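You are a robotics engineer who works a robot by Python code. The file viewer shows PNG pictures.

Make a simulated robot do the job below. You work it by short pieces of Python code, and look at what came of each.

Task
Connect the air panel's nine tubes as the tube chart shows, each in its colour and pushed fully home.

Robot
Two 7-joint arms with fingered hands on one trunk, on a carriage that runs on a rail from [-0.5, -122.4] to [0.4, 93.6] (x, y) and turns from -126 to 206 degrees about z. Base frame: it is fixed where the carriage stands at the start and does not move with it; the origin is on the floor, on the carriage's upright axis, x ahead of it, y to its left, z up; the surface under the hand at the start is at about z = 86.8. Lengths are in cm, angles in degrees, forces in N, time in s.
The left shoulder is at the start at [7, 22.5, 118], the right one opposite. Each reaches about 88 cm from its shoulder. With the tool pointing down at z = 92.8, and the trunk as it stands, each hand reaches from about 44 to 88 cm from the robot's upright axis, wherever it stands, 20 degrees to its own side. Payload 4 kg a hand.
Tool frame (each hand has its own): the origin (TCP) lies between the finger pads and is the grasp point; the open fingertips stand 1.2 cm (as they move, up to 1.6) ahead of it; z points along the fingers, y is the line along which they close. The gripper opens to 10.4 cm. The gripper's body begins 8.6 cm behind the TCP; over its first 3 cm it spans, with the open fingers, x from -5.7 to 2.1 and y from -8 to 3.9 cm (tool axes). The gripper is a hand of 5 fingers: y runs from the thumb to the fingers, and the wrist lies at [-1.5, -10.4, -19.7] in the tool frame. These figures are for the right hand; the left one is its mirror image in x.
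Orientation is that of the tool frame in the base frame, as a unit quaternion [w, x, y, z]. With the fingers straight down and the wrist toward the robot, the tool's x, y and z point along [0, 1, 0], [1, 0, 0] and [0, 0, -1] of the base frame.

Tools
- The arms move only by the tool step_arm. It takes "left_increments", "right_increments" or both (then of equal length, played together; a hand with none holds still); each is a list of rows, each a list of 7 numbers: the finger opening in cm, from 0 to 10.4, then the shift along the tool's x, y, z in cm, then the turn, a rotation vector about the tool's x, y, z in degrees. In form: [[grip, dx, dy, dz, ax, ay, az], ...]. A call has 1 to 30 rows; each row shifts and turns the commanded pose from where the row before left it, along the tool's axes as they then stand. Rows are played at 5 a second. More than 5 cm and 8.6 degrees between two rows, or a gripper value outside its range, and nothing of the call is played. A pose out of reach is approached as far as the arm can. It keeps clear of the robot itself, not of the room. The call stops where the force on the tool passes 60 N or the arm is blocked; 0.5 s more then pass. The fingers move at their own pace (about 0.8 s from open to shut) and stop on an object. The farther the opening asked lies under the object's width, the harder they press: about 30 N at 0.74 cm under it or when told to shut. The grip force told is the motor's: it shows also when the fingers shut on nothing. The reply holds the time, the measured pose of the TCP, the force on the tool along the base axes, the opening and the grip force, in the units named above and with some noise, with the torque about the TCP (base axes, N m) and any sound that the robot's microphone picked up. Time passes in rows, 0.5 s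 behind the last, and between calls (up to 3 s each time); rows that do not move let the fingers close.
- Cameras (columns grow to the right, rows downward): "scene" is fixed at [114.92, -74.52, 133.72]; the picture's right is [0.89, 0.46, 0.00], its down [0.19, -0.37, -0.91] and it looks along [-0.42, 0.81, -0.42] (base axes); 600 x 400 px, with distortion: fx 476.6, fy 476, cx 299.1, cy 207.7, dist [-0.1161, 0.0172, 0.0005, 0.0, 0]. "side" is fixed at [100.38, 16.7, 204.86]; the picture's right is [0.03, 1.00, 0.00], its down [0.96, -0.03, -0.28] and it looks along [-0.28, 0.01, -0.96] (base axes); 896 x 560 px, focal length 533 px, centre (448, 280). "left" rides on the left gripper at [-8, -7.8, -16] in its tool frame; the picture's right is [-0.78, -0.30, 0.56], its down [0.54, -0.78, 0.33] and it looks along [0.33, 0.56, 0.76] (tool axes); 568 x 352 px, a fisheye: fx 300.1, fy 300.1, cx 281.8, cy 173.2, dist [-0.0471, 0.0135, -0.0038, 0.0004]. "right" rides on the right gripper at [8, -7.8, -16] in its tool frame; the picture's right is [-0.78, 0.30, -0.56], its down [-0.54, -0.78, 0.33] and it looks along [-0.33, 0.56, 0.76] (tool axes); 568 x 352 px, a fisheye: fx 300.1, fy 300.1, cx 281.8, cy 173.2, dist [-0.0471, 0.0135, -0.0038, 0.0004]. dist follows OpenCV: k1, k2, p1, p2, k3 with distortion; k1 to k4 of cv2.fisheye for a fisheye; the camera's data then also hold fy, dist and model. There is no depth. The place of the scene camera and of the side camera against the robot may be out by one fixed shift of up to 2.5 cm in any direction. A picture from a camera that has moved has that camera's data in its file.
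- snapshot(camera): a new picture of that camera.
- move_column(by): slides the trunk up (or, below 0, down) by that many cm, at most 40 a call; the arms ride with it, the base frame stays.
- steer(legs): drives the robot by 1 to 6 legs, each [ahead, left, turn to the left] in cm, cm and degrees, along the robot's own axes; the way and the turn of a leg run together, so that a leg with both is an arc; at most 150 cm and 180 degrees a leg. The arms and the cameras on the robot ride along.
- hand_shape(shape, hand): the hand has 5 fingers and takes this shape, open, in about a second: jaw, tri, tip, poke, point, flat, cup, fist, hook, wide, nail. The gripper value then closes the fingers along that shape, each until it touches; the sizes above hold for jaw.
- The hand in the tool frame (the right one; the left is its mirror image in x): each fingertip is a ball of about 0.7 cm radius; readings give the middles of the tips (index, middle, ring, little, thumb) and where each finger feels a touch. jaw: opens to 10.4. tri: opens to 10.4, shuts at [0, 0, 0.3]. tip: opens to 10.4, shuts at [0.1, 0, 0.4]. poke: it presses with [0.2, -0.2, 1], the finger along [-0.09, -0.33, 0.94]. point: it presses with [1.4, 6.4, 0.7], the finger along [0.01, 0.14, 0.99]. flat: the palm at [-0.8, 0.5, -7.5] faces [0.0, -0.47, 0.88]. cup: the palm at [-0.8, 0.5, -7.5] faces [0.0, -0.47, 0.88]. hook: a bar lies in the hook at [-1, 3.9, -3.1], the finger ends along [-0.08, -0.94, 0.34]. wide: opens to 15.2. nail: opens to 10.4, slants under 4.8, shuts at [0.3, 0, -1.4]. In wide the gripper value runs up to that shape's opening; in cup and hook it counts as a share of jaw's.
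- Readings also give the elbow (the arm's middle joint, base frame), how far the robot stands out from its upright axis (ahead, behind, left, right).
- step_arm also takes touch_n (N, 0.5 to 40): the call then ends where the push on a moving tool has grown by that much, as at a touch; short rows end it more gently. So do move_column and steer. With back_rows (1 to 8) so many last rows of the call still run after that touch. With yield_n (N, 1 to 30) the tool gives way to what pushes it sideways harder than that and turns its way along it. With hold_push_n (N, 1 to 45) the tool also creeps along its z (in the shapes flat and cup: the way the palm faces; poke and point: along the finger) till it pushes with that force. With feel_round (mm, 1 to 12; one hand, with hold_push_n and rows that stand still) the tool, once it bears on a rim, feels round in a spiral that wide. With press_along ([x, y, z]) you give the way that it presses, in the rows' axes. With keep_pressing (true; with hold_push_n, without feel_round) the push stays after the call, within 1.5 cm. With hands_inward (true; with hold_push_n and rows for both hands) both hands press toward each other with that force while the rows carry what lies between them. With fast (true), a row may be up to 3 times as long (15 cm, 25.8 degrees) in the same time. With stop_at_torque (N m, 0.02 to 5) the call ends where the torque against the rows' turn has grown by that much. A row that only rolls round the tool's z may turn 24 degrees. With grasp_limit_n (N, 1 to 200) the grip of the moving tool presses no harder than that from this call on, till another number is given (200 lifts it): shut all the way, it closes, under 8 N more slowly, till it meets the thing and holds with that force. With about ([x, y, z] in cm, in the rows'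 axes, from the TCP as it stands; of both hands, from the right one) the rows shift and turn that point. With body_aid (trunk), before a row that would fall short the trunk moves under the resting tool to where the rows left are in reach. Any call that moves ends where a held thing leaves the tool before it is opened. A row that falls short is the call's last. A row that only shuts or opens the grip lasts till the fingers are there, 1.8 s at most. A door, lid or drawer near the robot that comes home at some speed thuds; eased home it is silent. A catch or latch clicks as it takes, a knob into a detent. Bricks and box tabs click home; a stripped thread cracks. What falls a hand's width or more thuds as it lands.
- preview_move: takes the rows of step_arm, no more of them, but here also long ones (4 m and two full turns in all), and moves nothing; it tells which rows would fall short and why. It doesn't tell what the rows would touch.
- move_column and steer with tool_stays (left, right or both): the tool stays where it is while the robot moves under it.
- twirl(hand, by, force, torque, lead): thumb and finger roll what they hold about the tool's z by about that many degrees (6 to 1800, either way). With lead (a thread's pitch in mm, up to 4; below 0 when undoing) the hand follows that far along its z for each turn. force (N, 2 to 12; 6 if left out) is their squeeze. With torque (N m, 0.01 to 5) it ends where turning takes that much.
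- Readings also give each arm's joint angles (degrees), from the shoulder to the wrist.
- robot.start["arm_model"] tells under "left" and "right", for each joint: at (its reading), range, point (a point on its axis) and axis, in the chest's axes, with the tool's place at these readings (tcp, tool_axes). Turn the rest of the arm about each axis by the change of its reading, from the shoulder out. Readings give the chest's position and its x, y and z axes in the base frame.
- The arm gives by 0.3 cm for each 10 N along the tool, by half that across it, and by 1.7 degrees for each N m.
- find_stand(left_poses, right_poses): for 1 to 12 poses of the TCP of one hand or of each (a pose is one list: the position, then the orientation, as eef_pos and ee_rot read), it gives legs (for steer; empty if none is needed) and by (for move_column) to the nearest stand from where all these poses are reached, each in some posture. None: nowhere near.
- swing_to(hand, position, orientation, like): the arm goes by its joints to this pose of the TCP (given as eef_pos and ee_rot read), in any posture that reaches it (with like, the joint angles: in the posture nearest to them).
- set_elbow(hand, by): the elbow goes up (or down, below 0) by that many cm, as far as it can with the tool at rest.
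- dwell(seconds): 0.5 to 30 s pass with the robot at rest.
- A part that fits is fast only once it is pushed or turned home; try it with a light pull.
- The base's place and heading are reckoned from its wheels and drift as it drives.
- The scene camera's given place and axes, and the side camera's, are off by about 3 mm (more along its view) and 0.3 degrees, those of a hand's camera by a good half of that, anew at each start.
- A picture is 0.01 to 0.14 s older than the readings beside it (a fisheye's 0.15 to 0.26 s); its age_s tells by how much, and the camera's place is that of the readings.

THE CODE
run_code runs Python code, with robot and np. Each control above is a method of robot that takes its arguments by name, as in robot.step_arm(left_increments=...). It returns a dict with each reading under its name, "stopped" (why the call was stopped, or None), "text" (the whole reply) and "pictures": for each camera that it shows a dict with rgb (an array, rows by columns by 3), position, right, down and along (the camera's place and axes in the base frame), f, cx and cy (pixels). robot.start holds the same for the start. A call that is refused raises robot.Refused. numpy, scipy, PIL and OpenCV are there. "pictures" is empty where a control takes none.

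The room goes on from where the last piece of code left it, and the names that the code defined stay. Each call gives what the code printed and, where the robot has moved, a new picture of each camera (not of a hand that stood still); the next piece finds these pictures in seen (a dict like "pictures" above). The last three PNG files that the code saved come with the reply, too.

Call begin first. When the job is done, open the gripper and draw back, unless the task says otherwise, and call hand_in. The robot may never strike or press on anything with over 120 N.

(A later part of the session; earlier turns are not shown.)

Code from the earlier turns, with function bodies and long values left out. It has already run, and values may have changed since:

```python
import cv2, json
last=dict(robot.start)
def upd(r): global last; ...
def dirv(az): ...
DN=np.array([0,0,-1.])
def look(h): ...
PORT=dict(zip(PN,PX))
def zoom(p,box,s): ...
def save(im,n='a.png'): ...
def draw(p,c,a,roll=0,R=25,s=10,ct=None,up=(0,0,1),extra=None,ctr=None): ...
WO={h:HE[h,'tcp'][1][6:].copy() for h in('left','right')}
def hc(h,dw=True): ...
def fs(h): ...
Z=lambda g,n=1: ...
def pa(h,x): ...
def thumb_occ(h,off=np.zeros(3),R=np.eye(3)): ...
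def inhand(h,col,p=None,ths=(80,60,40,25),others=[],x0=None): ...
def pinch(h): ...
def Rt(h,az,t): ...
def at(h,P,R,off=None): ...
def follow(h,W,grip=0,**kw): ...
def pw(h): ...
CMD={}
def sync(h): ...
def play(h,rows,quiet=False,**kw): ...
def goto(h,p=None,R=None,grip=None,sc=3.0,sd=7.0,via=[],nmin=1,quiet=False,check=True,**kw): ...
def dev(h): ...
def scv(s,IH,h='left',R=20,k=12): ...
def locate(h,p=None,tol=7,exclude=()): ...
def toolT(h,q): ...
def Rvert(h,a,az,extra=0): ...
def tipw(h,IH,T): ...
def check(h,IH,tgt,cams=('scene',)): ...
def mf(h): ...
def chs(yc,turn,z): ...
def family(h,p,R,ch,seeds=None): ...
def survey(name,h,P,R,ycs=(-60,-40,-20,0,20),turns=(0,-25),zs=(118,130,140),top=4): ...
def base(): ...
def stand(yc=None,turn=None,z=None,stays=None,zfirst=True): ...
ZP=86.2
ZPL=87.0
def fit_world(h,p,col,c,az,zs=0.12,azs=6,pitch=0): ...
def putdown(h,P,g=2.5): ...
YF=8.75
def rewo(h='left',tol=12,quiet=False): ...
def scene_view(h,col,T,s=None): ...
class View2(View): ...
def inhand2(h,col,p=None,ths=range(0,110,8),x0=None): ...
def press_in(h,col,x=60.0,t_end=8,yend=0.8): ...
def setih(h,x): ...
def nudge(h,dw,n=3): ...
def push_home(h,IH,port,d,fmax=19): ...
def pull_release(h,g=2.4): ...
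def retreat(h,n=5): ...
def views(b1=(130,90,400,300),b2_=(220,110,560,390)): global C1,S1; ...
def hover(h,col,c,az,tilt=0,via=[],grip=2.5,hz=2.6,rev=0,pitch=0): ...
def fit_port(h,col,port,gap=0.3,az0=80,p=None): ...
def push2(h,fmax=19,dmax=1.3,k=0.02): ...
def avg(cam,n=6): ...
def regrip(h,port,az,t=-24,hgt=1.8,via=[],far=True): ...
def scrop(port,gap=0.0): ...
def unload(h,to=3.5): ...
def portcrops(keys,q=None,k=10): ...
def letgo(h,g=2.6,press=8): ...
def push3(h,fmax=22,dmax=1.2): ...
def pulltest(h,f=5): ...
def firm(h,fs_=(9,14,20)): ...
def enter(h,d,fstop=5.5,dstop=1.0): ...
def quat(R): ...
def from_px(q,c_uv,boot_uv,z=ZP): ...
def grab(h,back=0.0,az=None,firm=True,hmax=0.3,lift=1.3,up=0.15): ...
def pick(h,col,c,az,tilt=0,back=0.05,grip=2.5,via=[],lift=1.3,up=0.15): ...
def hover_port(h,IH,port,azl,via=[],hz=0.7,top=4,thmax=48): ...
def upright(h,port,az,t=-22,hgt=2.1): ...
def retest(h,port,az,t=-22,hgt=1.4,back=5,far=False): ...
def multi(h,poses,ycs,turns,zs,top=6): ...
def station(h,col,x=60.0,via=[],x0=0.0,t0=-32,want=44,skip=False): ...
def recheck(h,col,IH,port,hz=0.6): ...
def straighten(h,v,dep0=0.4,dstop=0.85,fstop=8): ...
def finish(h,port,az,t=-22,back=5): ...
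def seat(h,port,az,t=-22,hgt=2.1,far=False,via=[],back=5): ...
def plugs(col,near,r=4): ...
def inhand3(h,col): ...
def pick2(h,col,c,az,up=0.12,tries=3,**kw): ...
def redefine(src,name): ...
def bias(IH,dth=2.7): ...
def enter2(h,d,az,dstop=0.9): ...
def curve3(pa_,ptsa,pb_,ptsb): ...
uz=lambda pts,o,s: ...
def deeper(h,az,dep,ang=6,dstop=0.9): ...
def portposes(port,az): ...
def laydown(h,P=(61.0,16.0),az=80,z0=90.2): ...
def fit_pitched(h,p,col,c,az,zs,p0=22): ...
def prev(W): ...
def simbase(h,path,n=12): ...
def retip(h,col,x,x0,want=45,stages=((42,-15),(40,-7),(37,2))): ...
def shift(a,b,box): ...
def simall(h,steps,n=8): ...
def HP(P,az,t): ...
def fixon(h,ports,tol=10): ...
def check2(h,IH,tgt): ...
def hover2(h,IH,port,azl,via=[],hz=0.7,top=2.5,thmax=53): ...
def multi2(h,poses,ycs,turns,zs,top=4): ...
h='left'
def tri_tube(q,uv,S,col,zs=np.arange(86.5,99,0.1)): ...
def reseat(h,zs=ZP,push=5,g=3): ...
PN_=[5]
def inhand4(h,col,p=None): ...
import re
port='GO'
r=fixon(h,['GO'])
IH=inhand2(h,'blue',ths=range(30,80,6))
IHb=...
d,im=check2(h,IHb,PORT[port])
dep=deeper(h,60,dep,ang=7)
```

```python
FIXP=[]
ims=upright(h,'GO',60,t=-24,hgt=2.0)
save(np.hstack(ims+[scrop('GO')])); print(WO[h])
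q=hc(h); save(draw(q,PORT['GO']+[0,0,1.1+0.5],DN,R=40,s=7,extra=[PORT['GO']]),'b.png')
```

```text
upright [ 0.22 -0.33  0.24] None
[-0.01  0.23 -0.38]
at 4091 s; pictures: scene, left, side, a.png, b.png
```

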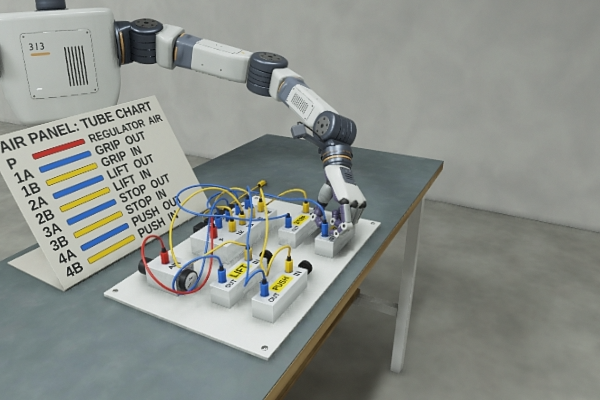

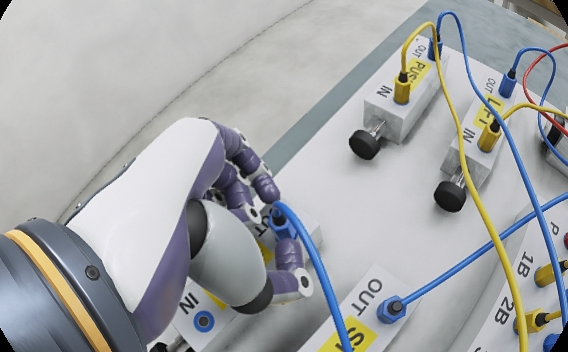

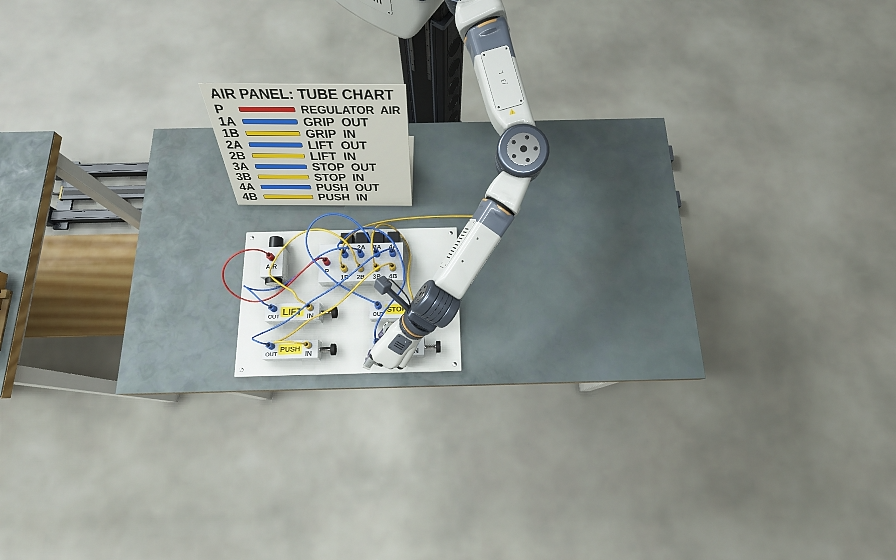

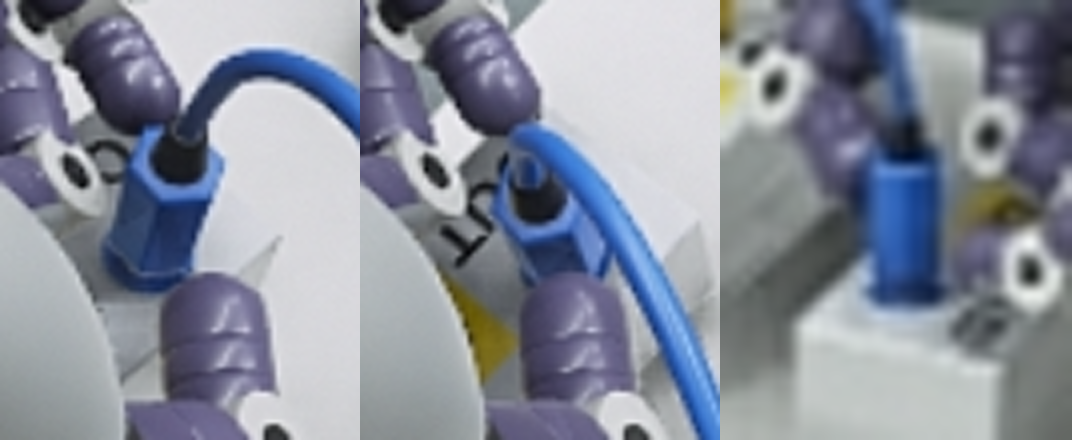

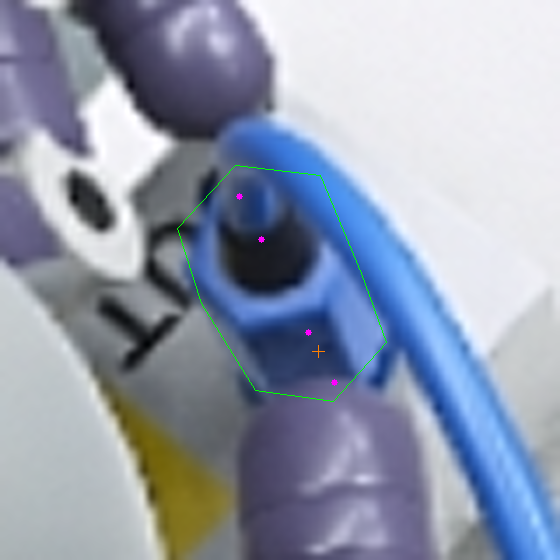

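```python
FIXP=['GI']; WO[h]=np.array([-0.10,0.16,-0.39]); sync(h)
ok=seat(h,'GO',60,t=-24,hgt=2.0); print(ok)
```

```text
fixon ['GI'] d [-0.09 -0.06  0.  ] res [-0.01 -0.01]
 WO [-0.19  0.1  -0.39]
 shut [ 0.54 -0.47 -0.11] 0.92 [[-0.1, 0.21, -1.05], None, None, None, [-0.27, -1.1, -1.45]]
 firm ['9N w0.66 F[-0.7  1.5  0.6]', '14N w0.52 F[0.1 0.2 0.7]', '20N w0.52 F[-1.4 -0.1  3.4]'] [[-0.03, 0.34, -0.77], None, None, None, [-0.13, -0.91, -1.02]]
  >> ['heard: snap']
 push 0.01:5/0 -0.01:9/1 0.21:11/1 0.55:9/2* 0.56:11/1 0.59:16/1 0.69:18/1 0.63:20/1 0.76:22/3 force w 0.73
fixon ['GI'] d [-0.11 -0.09  0.01] res [-0.01 -0.01]
 WO [-0.3   0.02 -0.37]
 shut [ 0.1  -0.02  0.26] 0.77 [[-0.1, 0.26, -1.03], None, None, None, [-0.2, -1.01, -1.36]]
 firm ['9N w0.64 F[-2.2  1.2  1.3]', '14N w0.57 F[ 0.8 -0.1  2.2]', '20N w0.57 F[0.6 0.3 2.7]'] [[0.03, 0.43, -0.79], None, None, None, [-0.04, -0.86, -1.08]]
 pull 0.01:0.7 0.03:-2.9 0.01:-4.5 0.06:-6.3 w 0.4
GO FAST
 retreat [-0.3, 0.0, -0.2] None
True
at 4147 s; pictures: scene, left, side, b.png, a.png
```

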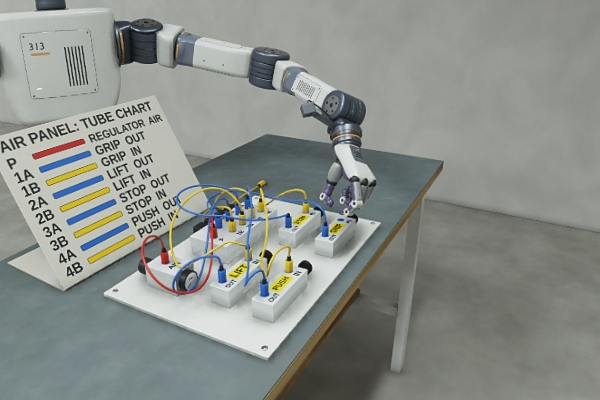

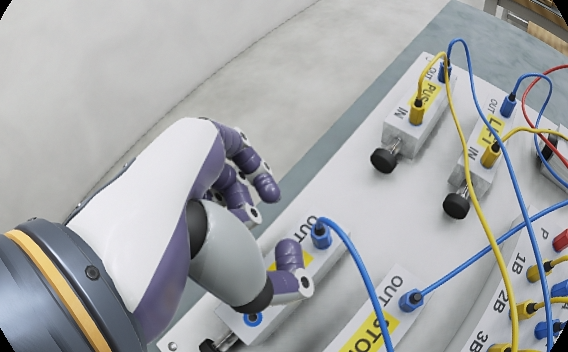

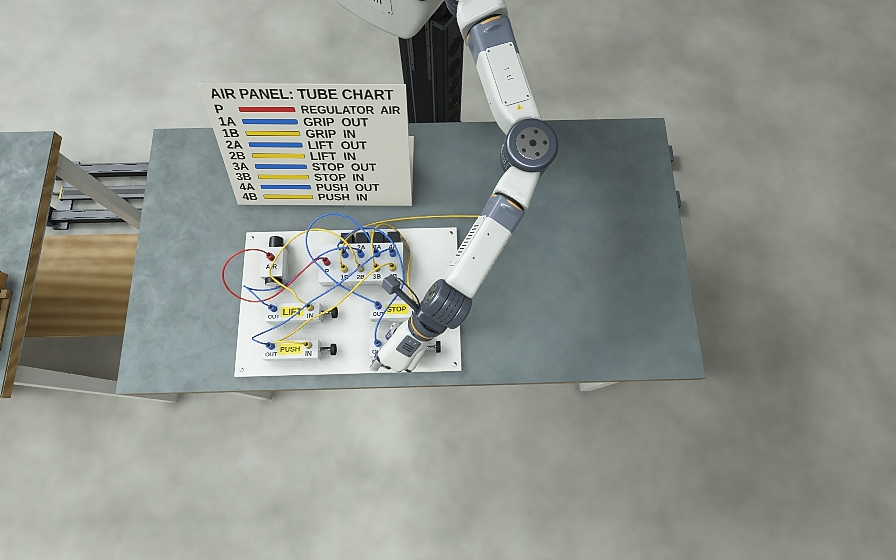

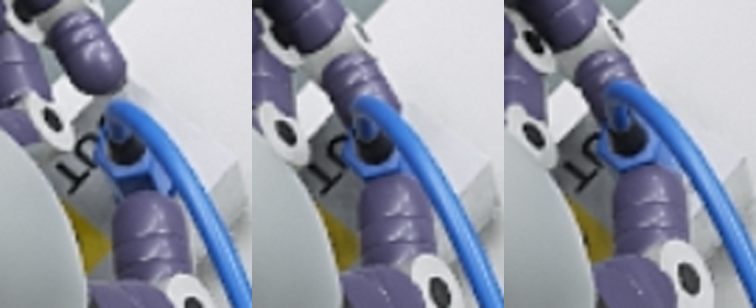

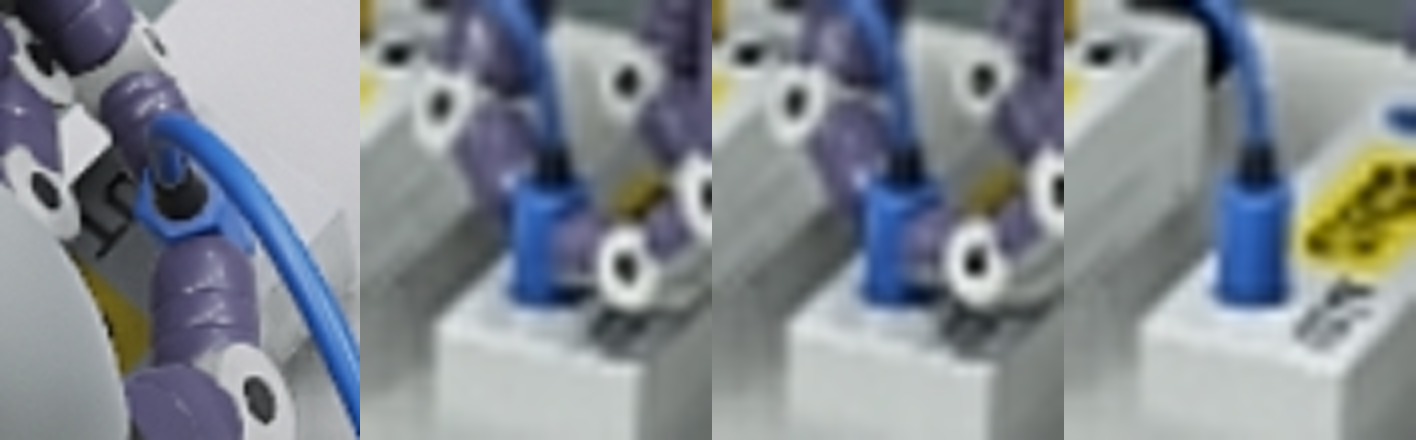

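```python
WO[h]=np.array([-0.10,0.15,-0.39]); sync(h); FIXP=[]
p,R=CMD[h]; r=goto(h,p+[0,4,8],R,sc=1,touch_n=3); print(r['stopped'])
goto(h,*HP([72,20,106],60,-20))
S1=avg('side',4); C1=avg('scene',4); q=hc(h); py=plugs('yellow',[50.3,29.2])
save(zoom(S1,(290,180,520,360),5),'a.png'); save(zoom(C1,(150,160,370,280),5),'b.png'); save(zoom(q,(330,0,568,260),4),'c.png')
```

```text
None
{'col': 'yellow', 'c': array([50.4 , 29.47, 86.25]), 'az': 94, 'q': np.float64(0.6), 'A': 56}
at 4153 s; pictures: scene, left, side, a.png, b.png, c.png
```

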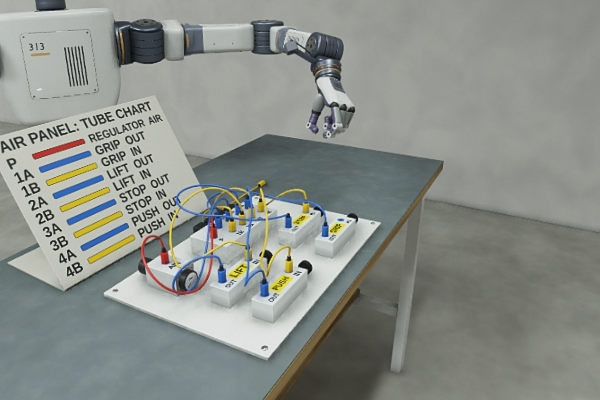

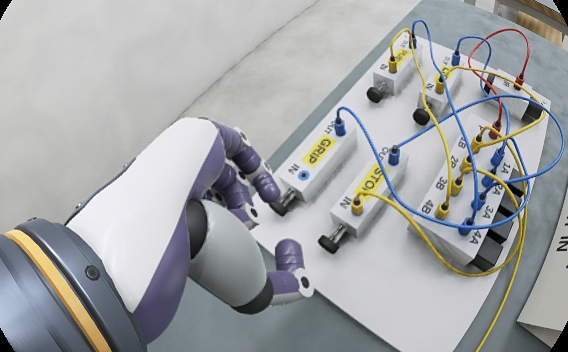

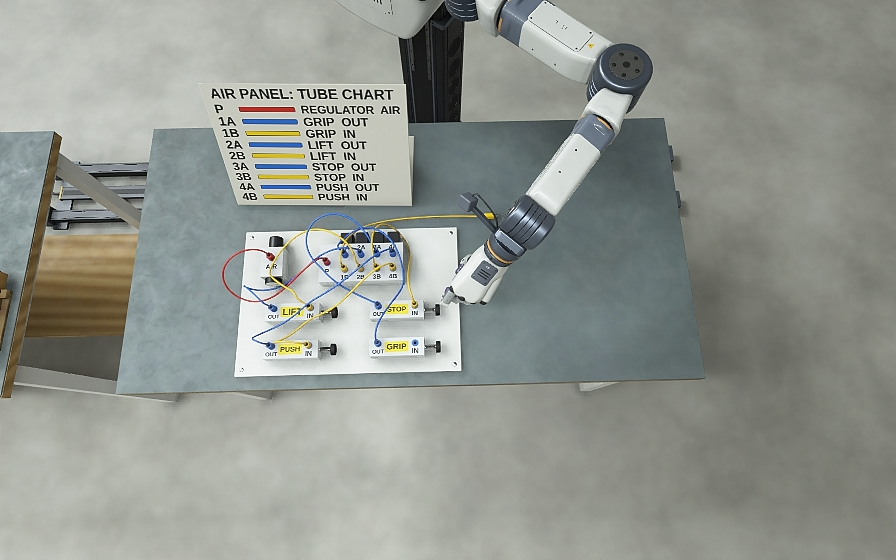

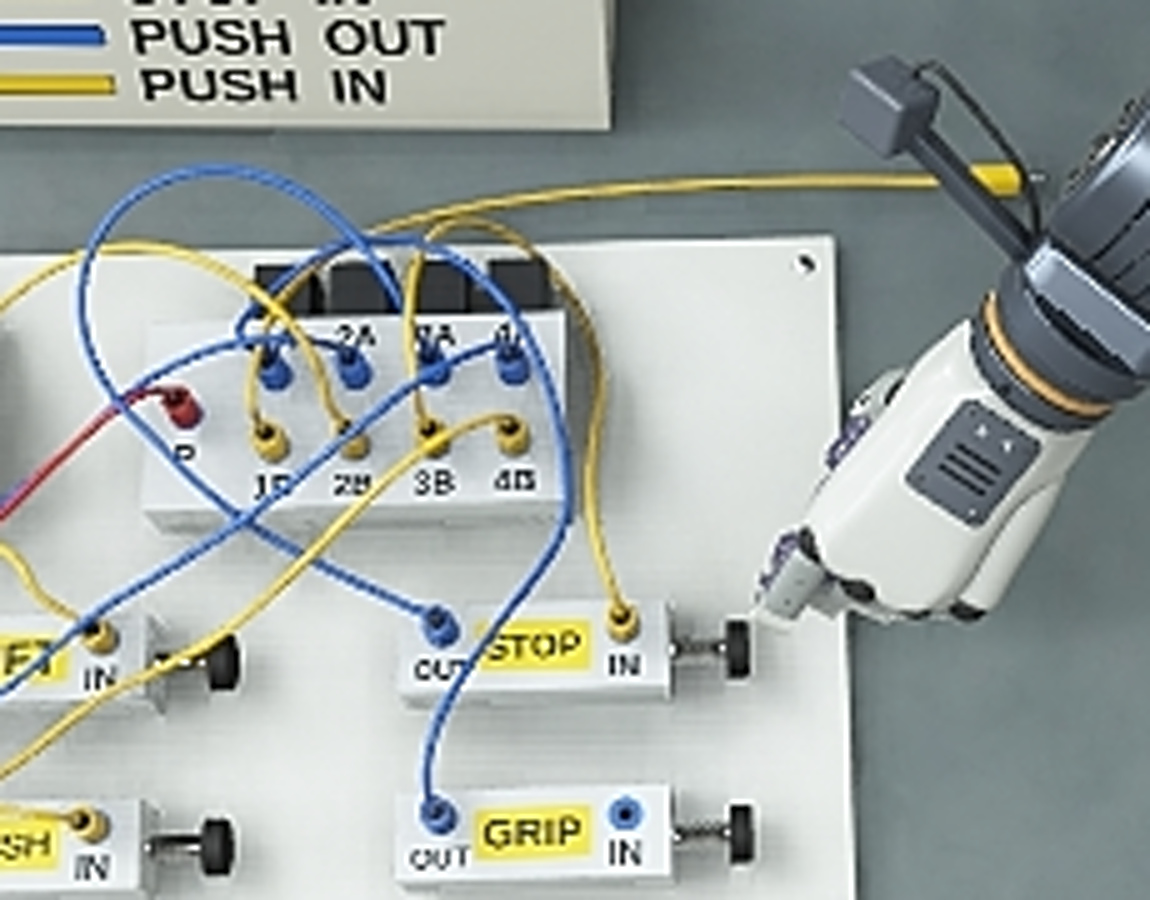

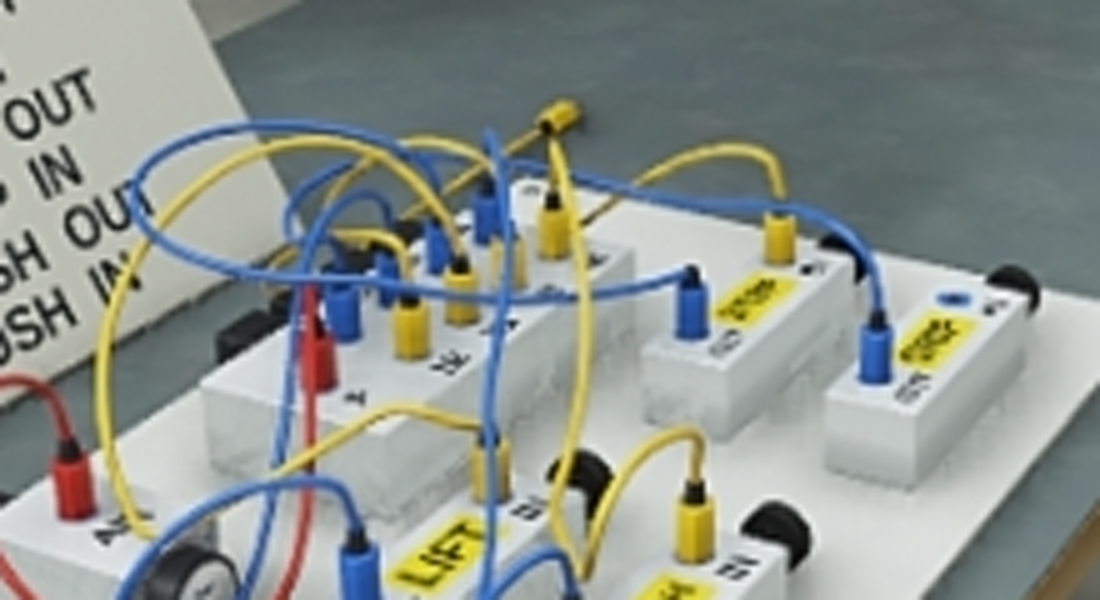

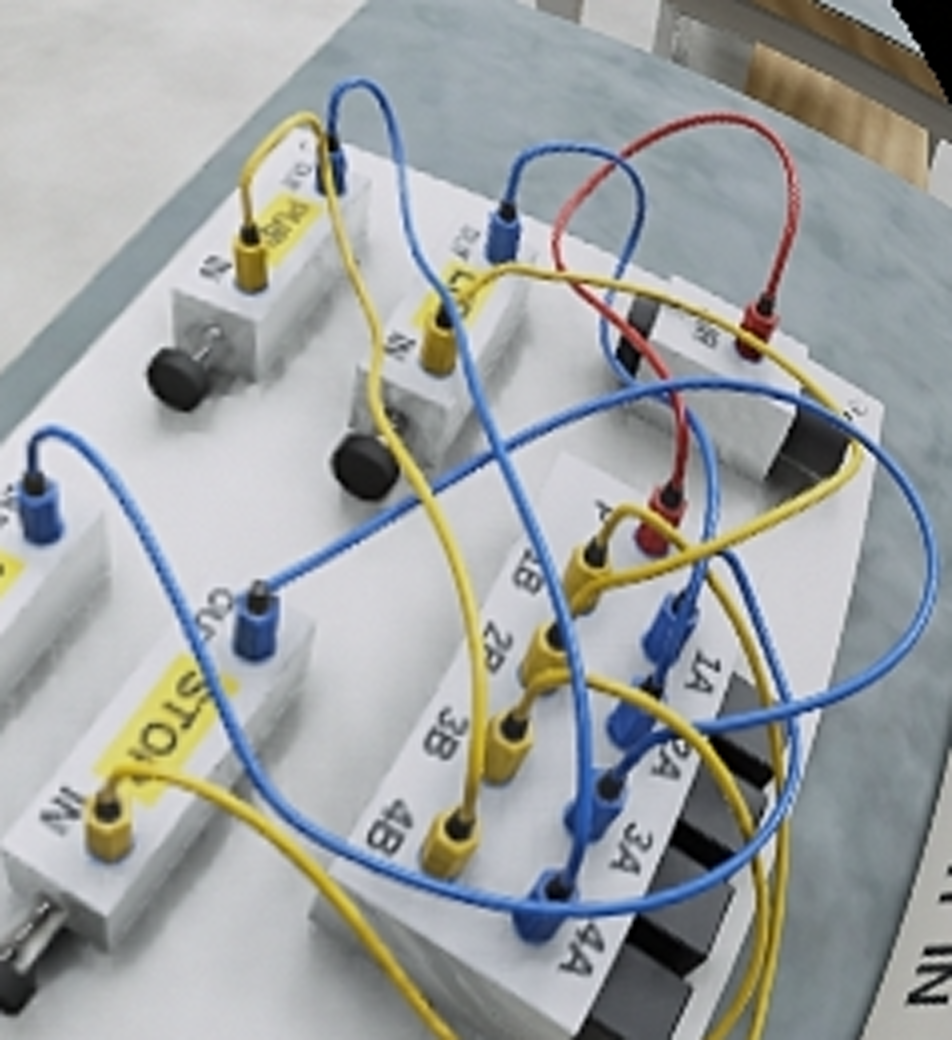

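```python
rest=[HP([52,29,96],85,0),HP([50.4,29.5,ZP],94,0),HP([56,25,90.5],90,-15),HP([59.4,YF+5,91.8],90,-32),HP([59.4,YF+1.2,89.6],90,-32),HP([59.4,YF+1.2,89.6],90,5),HP([60.4,13,95.5],90,-25),HP([60,10,108],75,-40),HP([72,12,106],60,-46),HP(PORT['GI']+[0,0,6.8]+dirv(60)*5.3+dirv(150),60,-49),HP(PORT['GI']+[0,0,1.5],60,-50),HP(PORT['GI']+[0,0,1.2],60,-24)]
print(last['left_joint angles'])
for st in [(10,-35,124),(10,-28,126),(15,-30,126),(15,-25,126),(20,-30,127),(20,-22,126),(12,-30,128),(25,-25,126)]:
    o=simall(h,[st]+rest,n=5)[1:]
    print(st,[re.sub(r' t.*','',x) for x in o]); print('     ',o[1].split('q')[1],o[5].split('q')[1],o[-2].split('q')[1])
```

```text
[74.8, 88.8, -75.9, 91.5, 104.2, -49.4, 9.2]
(10, -35, 124) ['e0.01 l4 c12.6', 'e0.00 l4 c8.9', 'e0.00 l10 c9.5', 'e0.00 l16 c12.7', 'e0.00 l21 c9.1', 'e0.00 l22 c6.8', 'e0.00 l18 c7.7', 'e0.00 l18 c15.0', 'e0.00 l24 c16.0', 'e0.00 l4 c13.1', 'e0.00 l4 c12.5', 'e0.00 l8 c13.2']
      [  65  101 -115  134    8  -58  111] [  82   64 -111  119   35  -78  104] [ 63  50 -82  27 160 -59 -34]
(10, -28, 126) ['e0.00 l7 c12.3', 'e0.00 l8 c8.9', 'e0.00 l15 c9.5', 'e0.00 l21 c12.7', 'e0.00 l27 c9.1', 'e0.00 l29 c6.8', 'e0.00 l24 c7.7', 'e0.00 l23 c15.0', 'e0.00 l30 c19.2', 'e0.05 l4 c13.0', 'e0.61 l4 c10.4', 'e0.03 l6 c12.3']
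      [  56   88 -105  130   10  -60  109] [  74   54 -102  112   33  -79   99] [ 67  25 -73   6 149 -72 -41]
(15, -30, 126) ['e0.00 l5 c12.3', 'e0.00 l6 c8.9', 'e0.00 l13 c9.5', 'e0.00 l19 c12.7', 'e0.00 l27 c9.1', 'e0.00 l30 c6.8', 'e0.00 l25 c7.7', 'e0.00 l23 c15.0', 'e0.00 l32 c22.1', 'e0.02 l4 c16.5', 'e0.03 l4 c14.6', 'e0.12 l4 c14.4']
      [  54   83 -101  131   11  -69  112] [ 72  48 -98 108  34 -83 100] [ 66  27 -69   6 145 -64 -37]
(15, -25, 126) ['e0.00 l8 c12.3', 'e0.00 l9 c8.9', 'e0.00 l16 c9.5', 'e0.00 l22 c12.7', 'e0.00 l30 c9.1', 'e0.00 l32 c6.8', 'e0.00 l28 c7.7', 'e0.00 l27 c15.0', 'e0.00 l35 c23.0', 'e0.43 l10 c18.7', 'e0.08 l4 c13.8', 'e0.05 l6 c16.0']
      [ 55  76 -98 129  14 -70 107] [ 71  41 -97 104  34 -83  97] [ 70  17 -63   6 137 -67 -41]
(20, -30, 127) ['e0.00 l7 c12.3', 'e0.00 l8 c8.9', 'e0.00 l16 c9.5', 'e0.00 l21 c12.7', 'e0.00 l31 c9.1', 'e0.00 l31 c6.8', 'e0.00 l29 c7.7', 'e0.00 l26 c15.0', 'e0.00 l34 c23.0', 'e0.03 l4 c20.4', 'e0.65 l4 c17.1', 'e0.09 l4 c17.6']
      [ 53  73 -98 129  13 -76 113] [ 70  40 -96 101  34 -84 100] [ 65  25 -63   6 138 -59 -35]
(20, -22, 126) ['e0.00 l11 c12.3', 'e0.00 l12 c8.9', 'e0.00 l19 c9.5', 'e0.00 l25 c12.7', 'e0.00 l36 c9.1', 'e0.00 l31 c6.8', 'e0.00 l34 c7.7', 'e0.00 l32 c15.0', 'e0.00 l40 c23.0', 'e0.33 l6 c21.8', 'e0.31 l18 c22.4', 'e0.57 l4 c17.5']
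      [ 58  63 -98 126  17 -78 106] [ 72  29 -96  95  35 -84  95] [ 63  23 -60  25 125 -48 -22]
(12, -30, 128) ['e0.00 l7 c12.3', 'e0.00 l9 c8.9', 'e0.00 l16 c9.5', 'e0.00 l22 c12.7', 'e0.00 l29 c9.1', 'e0.00 l31 c6.8', 'e0.00 l25 c7.7', 'e0.00 l24 c15.0', 'e0.00 l28 c21.0', 'e0.05 l4 c14.0', 'e0.06 l4 c12.6', 'e0.09 l6 c13.9']
      [  53   85 -105  128    7  -63  114] [  72   52 -103  109   32  -79  102] [ 64  28 -73   6 151 -66 -41]
(25, -25, 126) ['e0.00 l12 c12.3', 'e0.00 l13 c8.9', 'e0.00 l20 c9.5', 'e0.00 l26 c12.7', 'e0.00 l38 c9.1', 'e0.00 l30 c6.8', 'e0.00 l34 c7.7', 'e0.00 l34 c15.0', 'e0.00 l41 c23.0', 'e0.68 l7 c25.1', 'e0.67 l8 c24.8', 'e0.65 l4 c20.1']
      [ 59  58 -98 125  19 -83 110] [ 72  25 -96  90  37 -85  97] [ 63  21 -58  23 123 -46 -21]
at 4153 s; pictures: none, as the robot has not moved
```

```python
for B in [(20,-40,122),(23,-42,122),(25,-45,121)]:
    ss=[(10,-18,126),(0,-18,126)]+rest[:2]+[HP([57,25,89],85,-5),HP([62,18,89.5],70,-10),(20,-18,124),(B[0],-18,B[2]),B]+rest[3:]
    o=simall(h,ss,n=5); print(B)
    for s_,o_ in zip(ss,o): print('   ',s_ if len(s_)==3 else s_[0].round(),o_)
```

```text
(20, -40, 122)
    (10, -18, 126) e0.00 l54 c17.0 t29.5 q[ 78  58 -76  79  97 -52  10]
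    (0, -18, 126) e0.00 l57 c16.7 t29.5 q[ 75  67 -73  74 107 -56  -5]
    [52. 29. 95.] e0.00 l16 c12.3 t21.9 q[ 63  99 -89 128  40 -45  65]
    [50. 30. 85.] e0.00 l17 c8.9 t12.1 q[  57   90 -101  122   15  -46   95]
    [57. 25. 88.] e0.00 l23 c9.1 t12.6 q[ 63  84 -96 114  33 -38  75]
    [62. 18. 88.] e0.00 l32 c11.5 t14.7 q[ 69  74 -97 101  57 -29  47]
    (20, -18, 124) e0.00 l41 c13.3 t14.8 q[ 70  48 -92 100  43 -49  71]
    (20, -18, 122) e0.00 l42 c13.3 t14.8 q[ 72  49 -92 102  45 -51  70]
    (20, -40, 122) e0.00 l26 c13.3 t14.8 q[ 66  83 -92 118  38 -46  82]
    [60. 13. 91.] e0.00 l19 c12.7 t13.9 q[ 61  82 -90 125  18 -49 126]
    [60.  9. 89.] e0.00 l19 c9.1 t11.7 q[ 60  74 -90 121  16 -52 129]
    [60. 10. 89.] e0.00 l23 c6.8 t13.1 q[ 72  56 -93 114  38 -90 102]
    [60. 13. 94.] e0.00 l18 c7.7 t16.6 q[ 69  80 -88 126  33 -59 113]
    [ 60.   9. 107.] e0.00 l17 c15.0 t20.9 q[ 79  87 -80 124  62 -42  88]
    [ 72.  11. 105.] e0.00 l26 c20.7 t25.0 q[ 75  78 -79  87 122 -38  17]
    [83. 15. 96.] e0.00 l20 c20.0 t15.0 q[ 65  59 -72  41 144 -54 -19]
    [81. 10. 91.] e0.00 l17 c19.4 t9.4 q[ 60  54 -71  41 147 -48 -22]
    [81. 11. 90.] e0.00 l22 c19.7 t10.7 q[ 76  59 -94  59 115 -33   3]
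(23, -42, 122)
    (10, -18, 126) e0.00 l54 c17.0 t29.5 q[ 78  58 -76  79  97 -52  10]
    (0, -18, 126) e0.00 l57 c16.7 t29.5 q[ 75  67 -73  74 107 -56  -5]
    [52. 29. 95.] e0.00 l16 c12.3 t21.9 q[ 63  99 -89 128  40 -45  65]
    [50. 30. 85.] e0.00 l17 c8.9 t12.1 q[  57   90 -101  122   15  -46   95]
    [57. 25. 88.] e0.00 l23 c9.1 t12.6 q[ 63  84 -96 114  33 -38  75]
    [62. 18. 88.] e0.00 l32 c11.5 t14.7 q[ 69  74 -97 101  57 -29  47]
    (20, -18, 124) e0.00 l41 c13.3 t14.8 q[ 70  48 -92 100  43 -49  71]
    (23, -18, 122) e0.00 l44 c13.3 t14.8 q[ 73  44 -91  99  44 -53  71]
    (23, -42, 122) e0.00 l27 c13.3 t14.8 q[ 66  81 -91 117  37 -49  84]
    [60. 13. 91.] e0.00 l19 c12.7 t13.9 q[ 60  79 -89 125  18 -52 128]
    [60.  9. 89.] e0.00 l20 c9.1 t11.7 q[ 59  71 -89 120  16 -55 130]
    [60. 10. 89.] e0.00 l24 c6.8 t13.1 q[ 72  54 -92 111  39 -91 103]
    [60. 13. 94.] e0.00 l19 c7.7 t16.6 q[ 68  77 -87 125  32 -62 115]
    [ 60.   9. 107.] e0.00 l18 c15.0 t20.9 q[ 78  84 -79 124  59 -45  93]
    [ 72.  11. 105.] e0.00 l26 c22.5 t25.0 q[ 74  78 -78  87 118 -36  21]
    [83. 15. 96.] e0.00 l21 c22.0 t15.0 q[ 64  60 -71  43 143 -51 -17]
    [81. 10. 91.] e0.00 l19 c21.3 t9.4 q[ 59  54 -70  42 145 -45 -20]
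    [81. 11. 90.] e0.00 l24 c21.5 t10.7 q[ 76  59 -93  59 112 -32   7]
(25, -45, 121)
    (10, -18, 126) e0.00 l54 c17.0 t29.5 q[ 78  58 -76  79  97 -52  10]
    (0, -18, 126) e0.00 l57 c16.7 t29.5 q[ 75  67 -73  74 107 -56  -5]
    [52. 29. 95.] e0.00 l16 c12.3 t21.9 q[ 63  99 -89 128  40 -45  65]
    [50. 30. 85.] e0.00 l17 c8.9 t12.1 q[  57   90 -101  122   15  -46   95]
    [57. 25. 88.] e0.00 l23 c9.1 t12.6 q[ 63  84 -96 114  33 -38  75]
    [62. 18. 88.] e0.00 l32 c11.5 t14.7 q[ 69  74 -97 101  57 -29  47]
    (20, -18, 124) e0.00 l41 c13.3 t14.8 q[ 70  48 -92 100  43 -49  71]
    (25, -18, 121) e0.00 l44 c13.3 t14.8 q[ 74  41 -91  98  45 -55  72]
    (25, -45, 121) e0.00 l25 c13.3 t14.8 q[ 67  83 -91 119  38 -51  86]
    [60. 13. 91.] e0.00 l18 c12.7 t13.9 q[ 62  81 -89 126  20 -54 129]
    [60.  9. 89.] e0.00 l19 c9.1 t11.7 q[ 61  73 -90 121  17 -57 131]
    [60. 10. 89.] e0.00 l23 c6.8 t13.1 q[ 74  56 -92 112  40 -92 104]
    [60. 13. 94.] e0.00 l18 c7.7 t16.6 q[ 70  79 -87 126  34 -64 116]
    [ 60.   9. 107.] e0.00 l17 c15.0 t20.9 q[ 80  86 -79 125  59 -47  95]
    [ 72.  11. 105.] e0.00 l25 c22.8 t25.0 q[ 76  80 -79  89 117 -36  24]
    [83. 15. 96.] e0.00 l20 c22.5 t15.0 q[ 64  65 -73  47 144 -49 -15]
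    [81. 10. 91.] e0.00 l17 c22.1 t9.4 q[ 59  59 -72  47 147 -42 -18]
    [81. 11. 90.] e0.00 l23 c22.2 t10.7 q[ 78  62 -96  62 111 -31  11]
at 4153 s; pictures: none, as the robot has not moved
```

```python
stand(-5,-15,126,stays='left')
upd(robot.set_elbow(hand='left',by=3)); sync(h); print(last['left_joint angles'])
im0=hover(h,'yellow',[50.4,29.47,ZP],94,via=[HP([56,29,99],80,0)])
save(im0)
```

```text
stand [ -0.05  -4.96 -15.5 ] [ -0.04  -5.06 126.02] clear (14.6, 29.7) (27.5, 39.6) elbow [35.96, 39.63, 122.14]
[85.3, 65.8, -89.1, 67.8, 118.8, -54.7, -15.9]
{'err': 0.0, 'lim': 21, 'chart': 8.9, 'table': 12.2, 'q': array([  77.,   92., -120.,  117.,   18.,  -38.,   88.])}
plug [50.38 29.2  86.2 ] 89.6 roll -14 shift [-0.02 -0.27 -0.  ] [ 0.16 -0.03  0.18]
at 4167 s; pictures: scene, right, left, side, a.png
```

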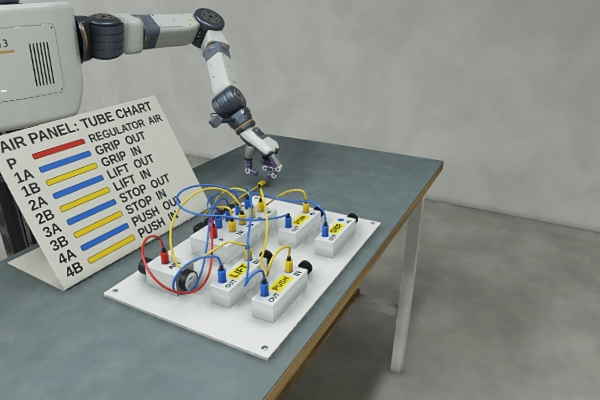

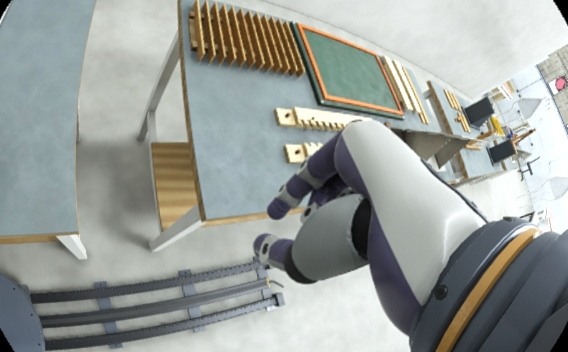

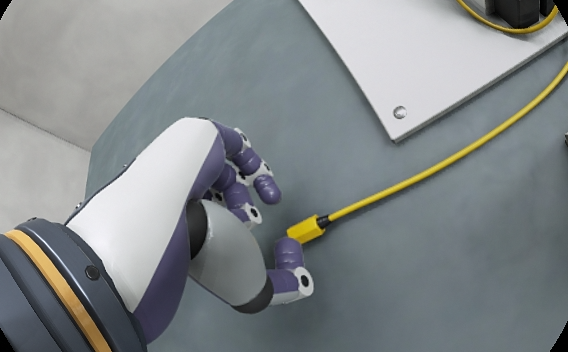

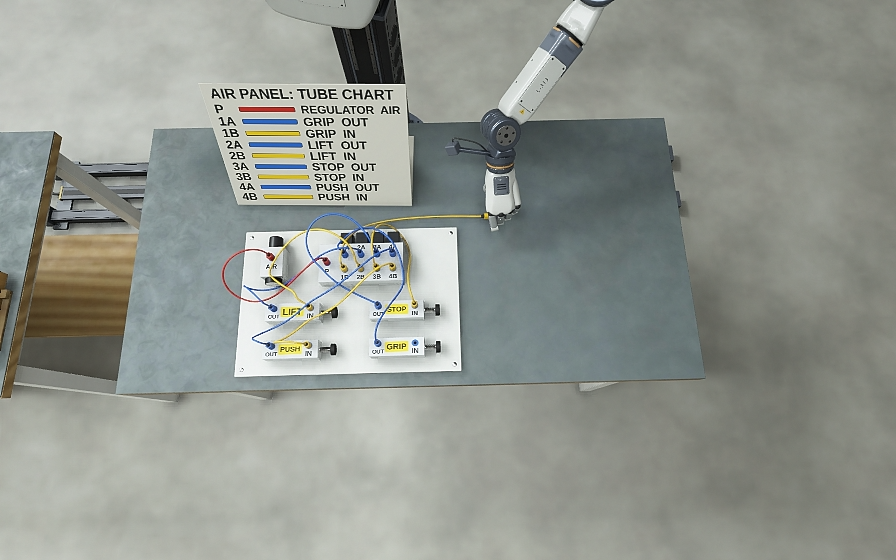

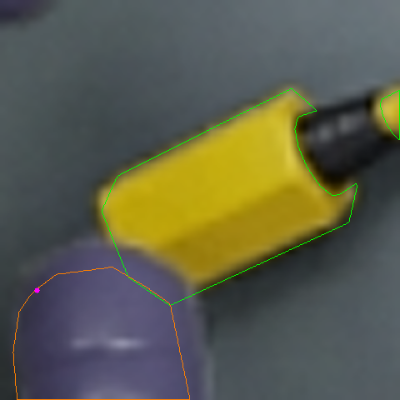

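```python
PN_[0]=4
im=grab(h,back=0.04,up=0.0); I=inhand2(h,'yellow',ths=range(70,120,6)); print(I['x'],last[h+'_grip_width'],last.get(h+'_touch'),last['left_fingertips'])
play(h,Z(0,1),grasp_limit_n=13,quiet=True)
save(np.hstack([im,cv2.resize(I['img'],(440,440))]))
```

```text
pressed [50.3  29.3  86.34] both
shut up 0.0 1.14 [[-0.45, 0.89, -1.22], None, None, None, [-0.3, -0.86, -1.35]]
 w [0.86, 0.79, 0.79] [[-0.34, 0.59, -1.53], None, None, None, [-0.35, -0.78, -1.36]]
[  0.12  -0.14   0.09 100.85  -1.66  15.74] 0.79 [[-0.29, 0.63, -1.52], None, None, None, [-0.31, -0.81, -1.39]] [[-0.35, 1.05, -1.4], [0.79, -0.36, -5.78], [2.51, -0.39, -6.41], [3.74, -0.62, -6.97], [-0.28, -1.31, -1.51]]
at 4181 s; pictures: scene, left, side, a.png
```

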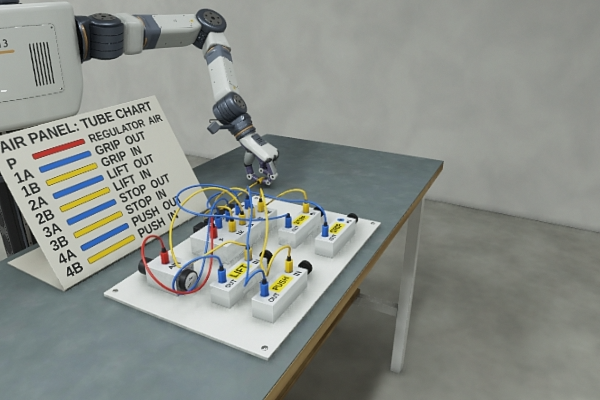

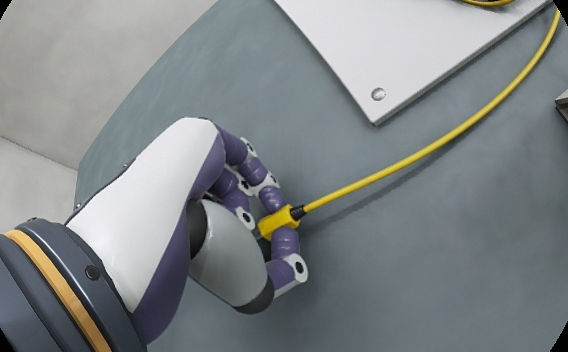

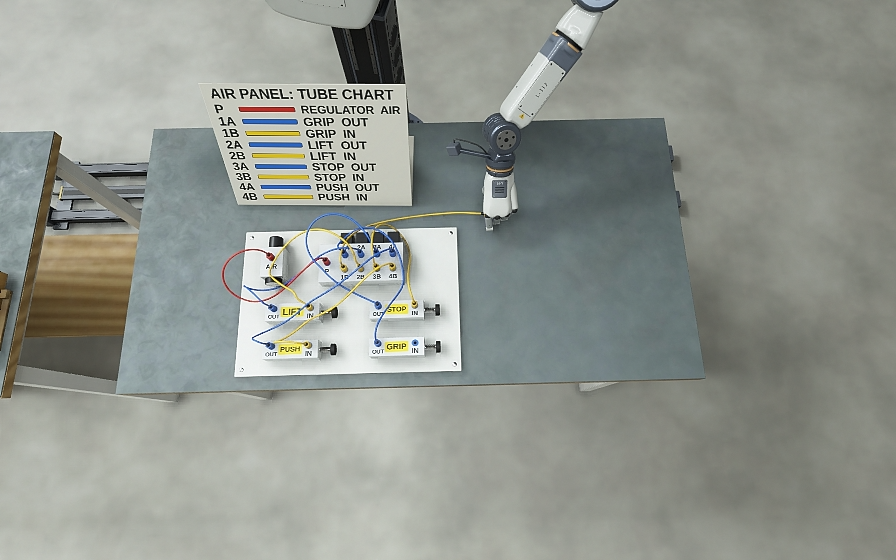

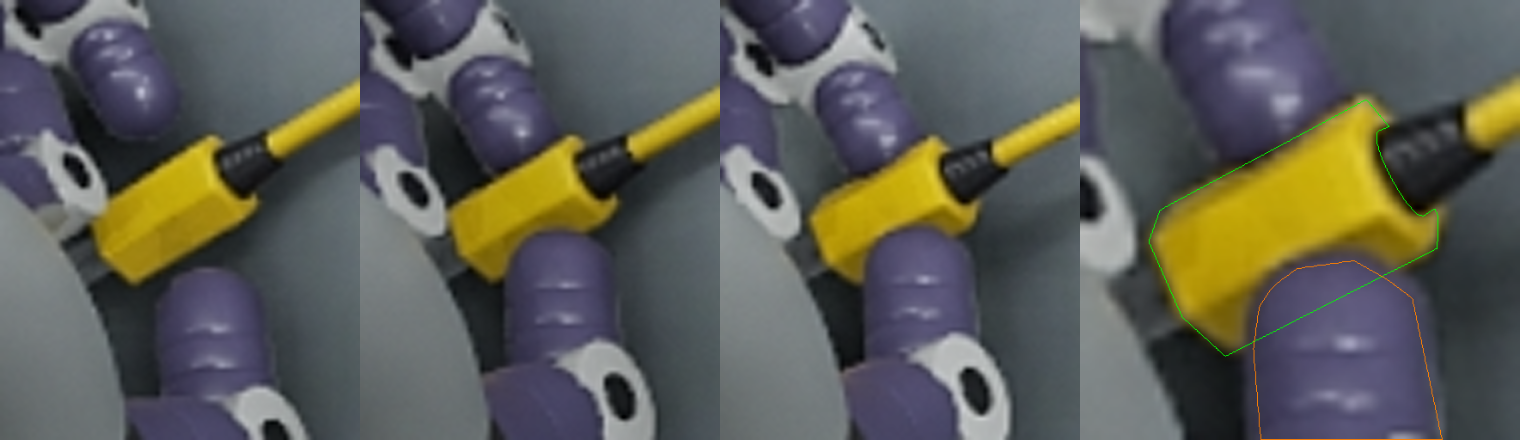

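```python
goto(h,*HP([62.5,17.0,88.8],45,0),via=[HP([55,26,88.8],78,0),HP([60,21,88.8],58,0)],sc=1.3,sd=5); print(last[h+'_grip_width'],last.get(h+'_touch'))
putdown(h,[62.5,17.0,ZPL+0.12])
goto(h,*HP([66,20,97],50,0),sc=1.5)
stand(23,-15,122,stays='left'); print(last['left_joint angles'])
upd(robot.set_elbow(hand='left',by=-6)); sync(h); print(last['left_joint angles'])
stand(23,-42,122,stays='left'); print(last['left_joint angles'])
q=hc(h); save(zoom(q,(200,100,460,320),4),'c.png')
for s_,o_ in zip(rest[3:],simall(h,rest[3:],n=5)): print('   ',s_[0].round(),o_)
```

```text
0.72 [[-0.57, 0.64, -1.51], None, None, None, [-0.36, -0.82, -1.32]]
down at [62.14 16.76 87.17]
stand [ -0.02  22.6  -15.2 ] [  0.08  22.77 121.92] clear (19.4, 22.8) (18.1, 36.1) elbow [44.49, 55.83, 122.01]
[91.0, 41.3, -102.2, 90.7, 70.6, -45.6, 34.3]
[75.9, 41.5, -80.6, 90.6, 63.0, -56.3, 28.3]
stand [  0.13  22.74 -42.3 ] [  0.07  22.81 122.33] clear (19.4, 22.9) (36.5, 43.1) elbow [46.59, 56.97, 120.67]
[64.9, 85.8, -75.4, 112.1, 62.4, -49.2, 38.1]
    [60. 13. 91.] e0.00 l19 c12.7 t13.9 q[ 51  80 -80 125  18 -52 127]
    [60.  9. 89.] e0.00 l20 c9.1 t11.7 q[ 51  72 -80 120  16 -55 127]
    [60. 10. 89.] e0.00 l22 c6.8 t13.1 q[ 65  55 -84 112  36 -93 100]
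    [60. 13. 94.] e0.00 l19 c7.7 t16.6 q[ 59  78 -78 125  32 -63 114]
    [ 60.   9. 107.] e0.00 l18 c15.0 t20.9 q[ 69  85 -70 124  59 -45  92]
    [ 72.  11. 105.] e0.00 l26 c22.3 t25.0 q[ 66  78 -69  88 117 -38  21]
    [83. 15. 96.] e0.00 l27 c21.7 t15.0 q[ 60  60 -62  43 137 -53 -16]
    [81. 10. 91.] e0.00 l25 c21.0 t9.4 q[ 55  54 -62  42 139 -47 -18]
    [81. 11. 90.] e0.00 l30 c21.3 t10.7 q[ 70  59 -84  60 106 -35   8]
at 4207 s; pictures: scene, right, left, side, c.png
```

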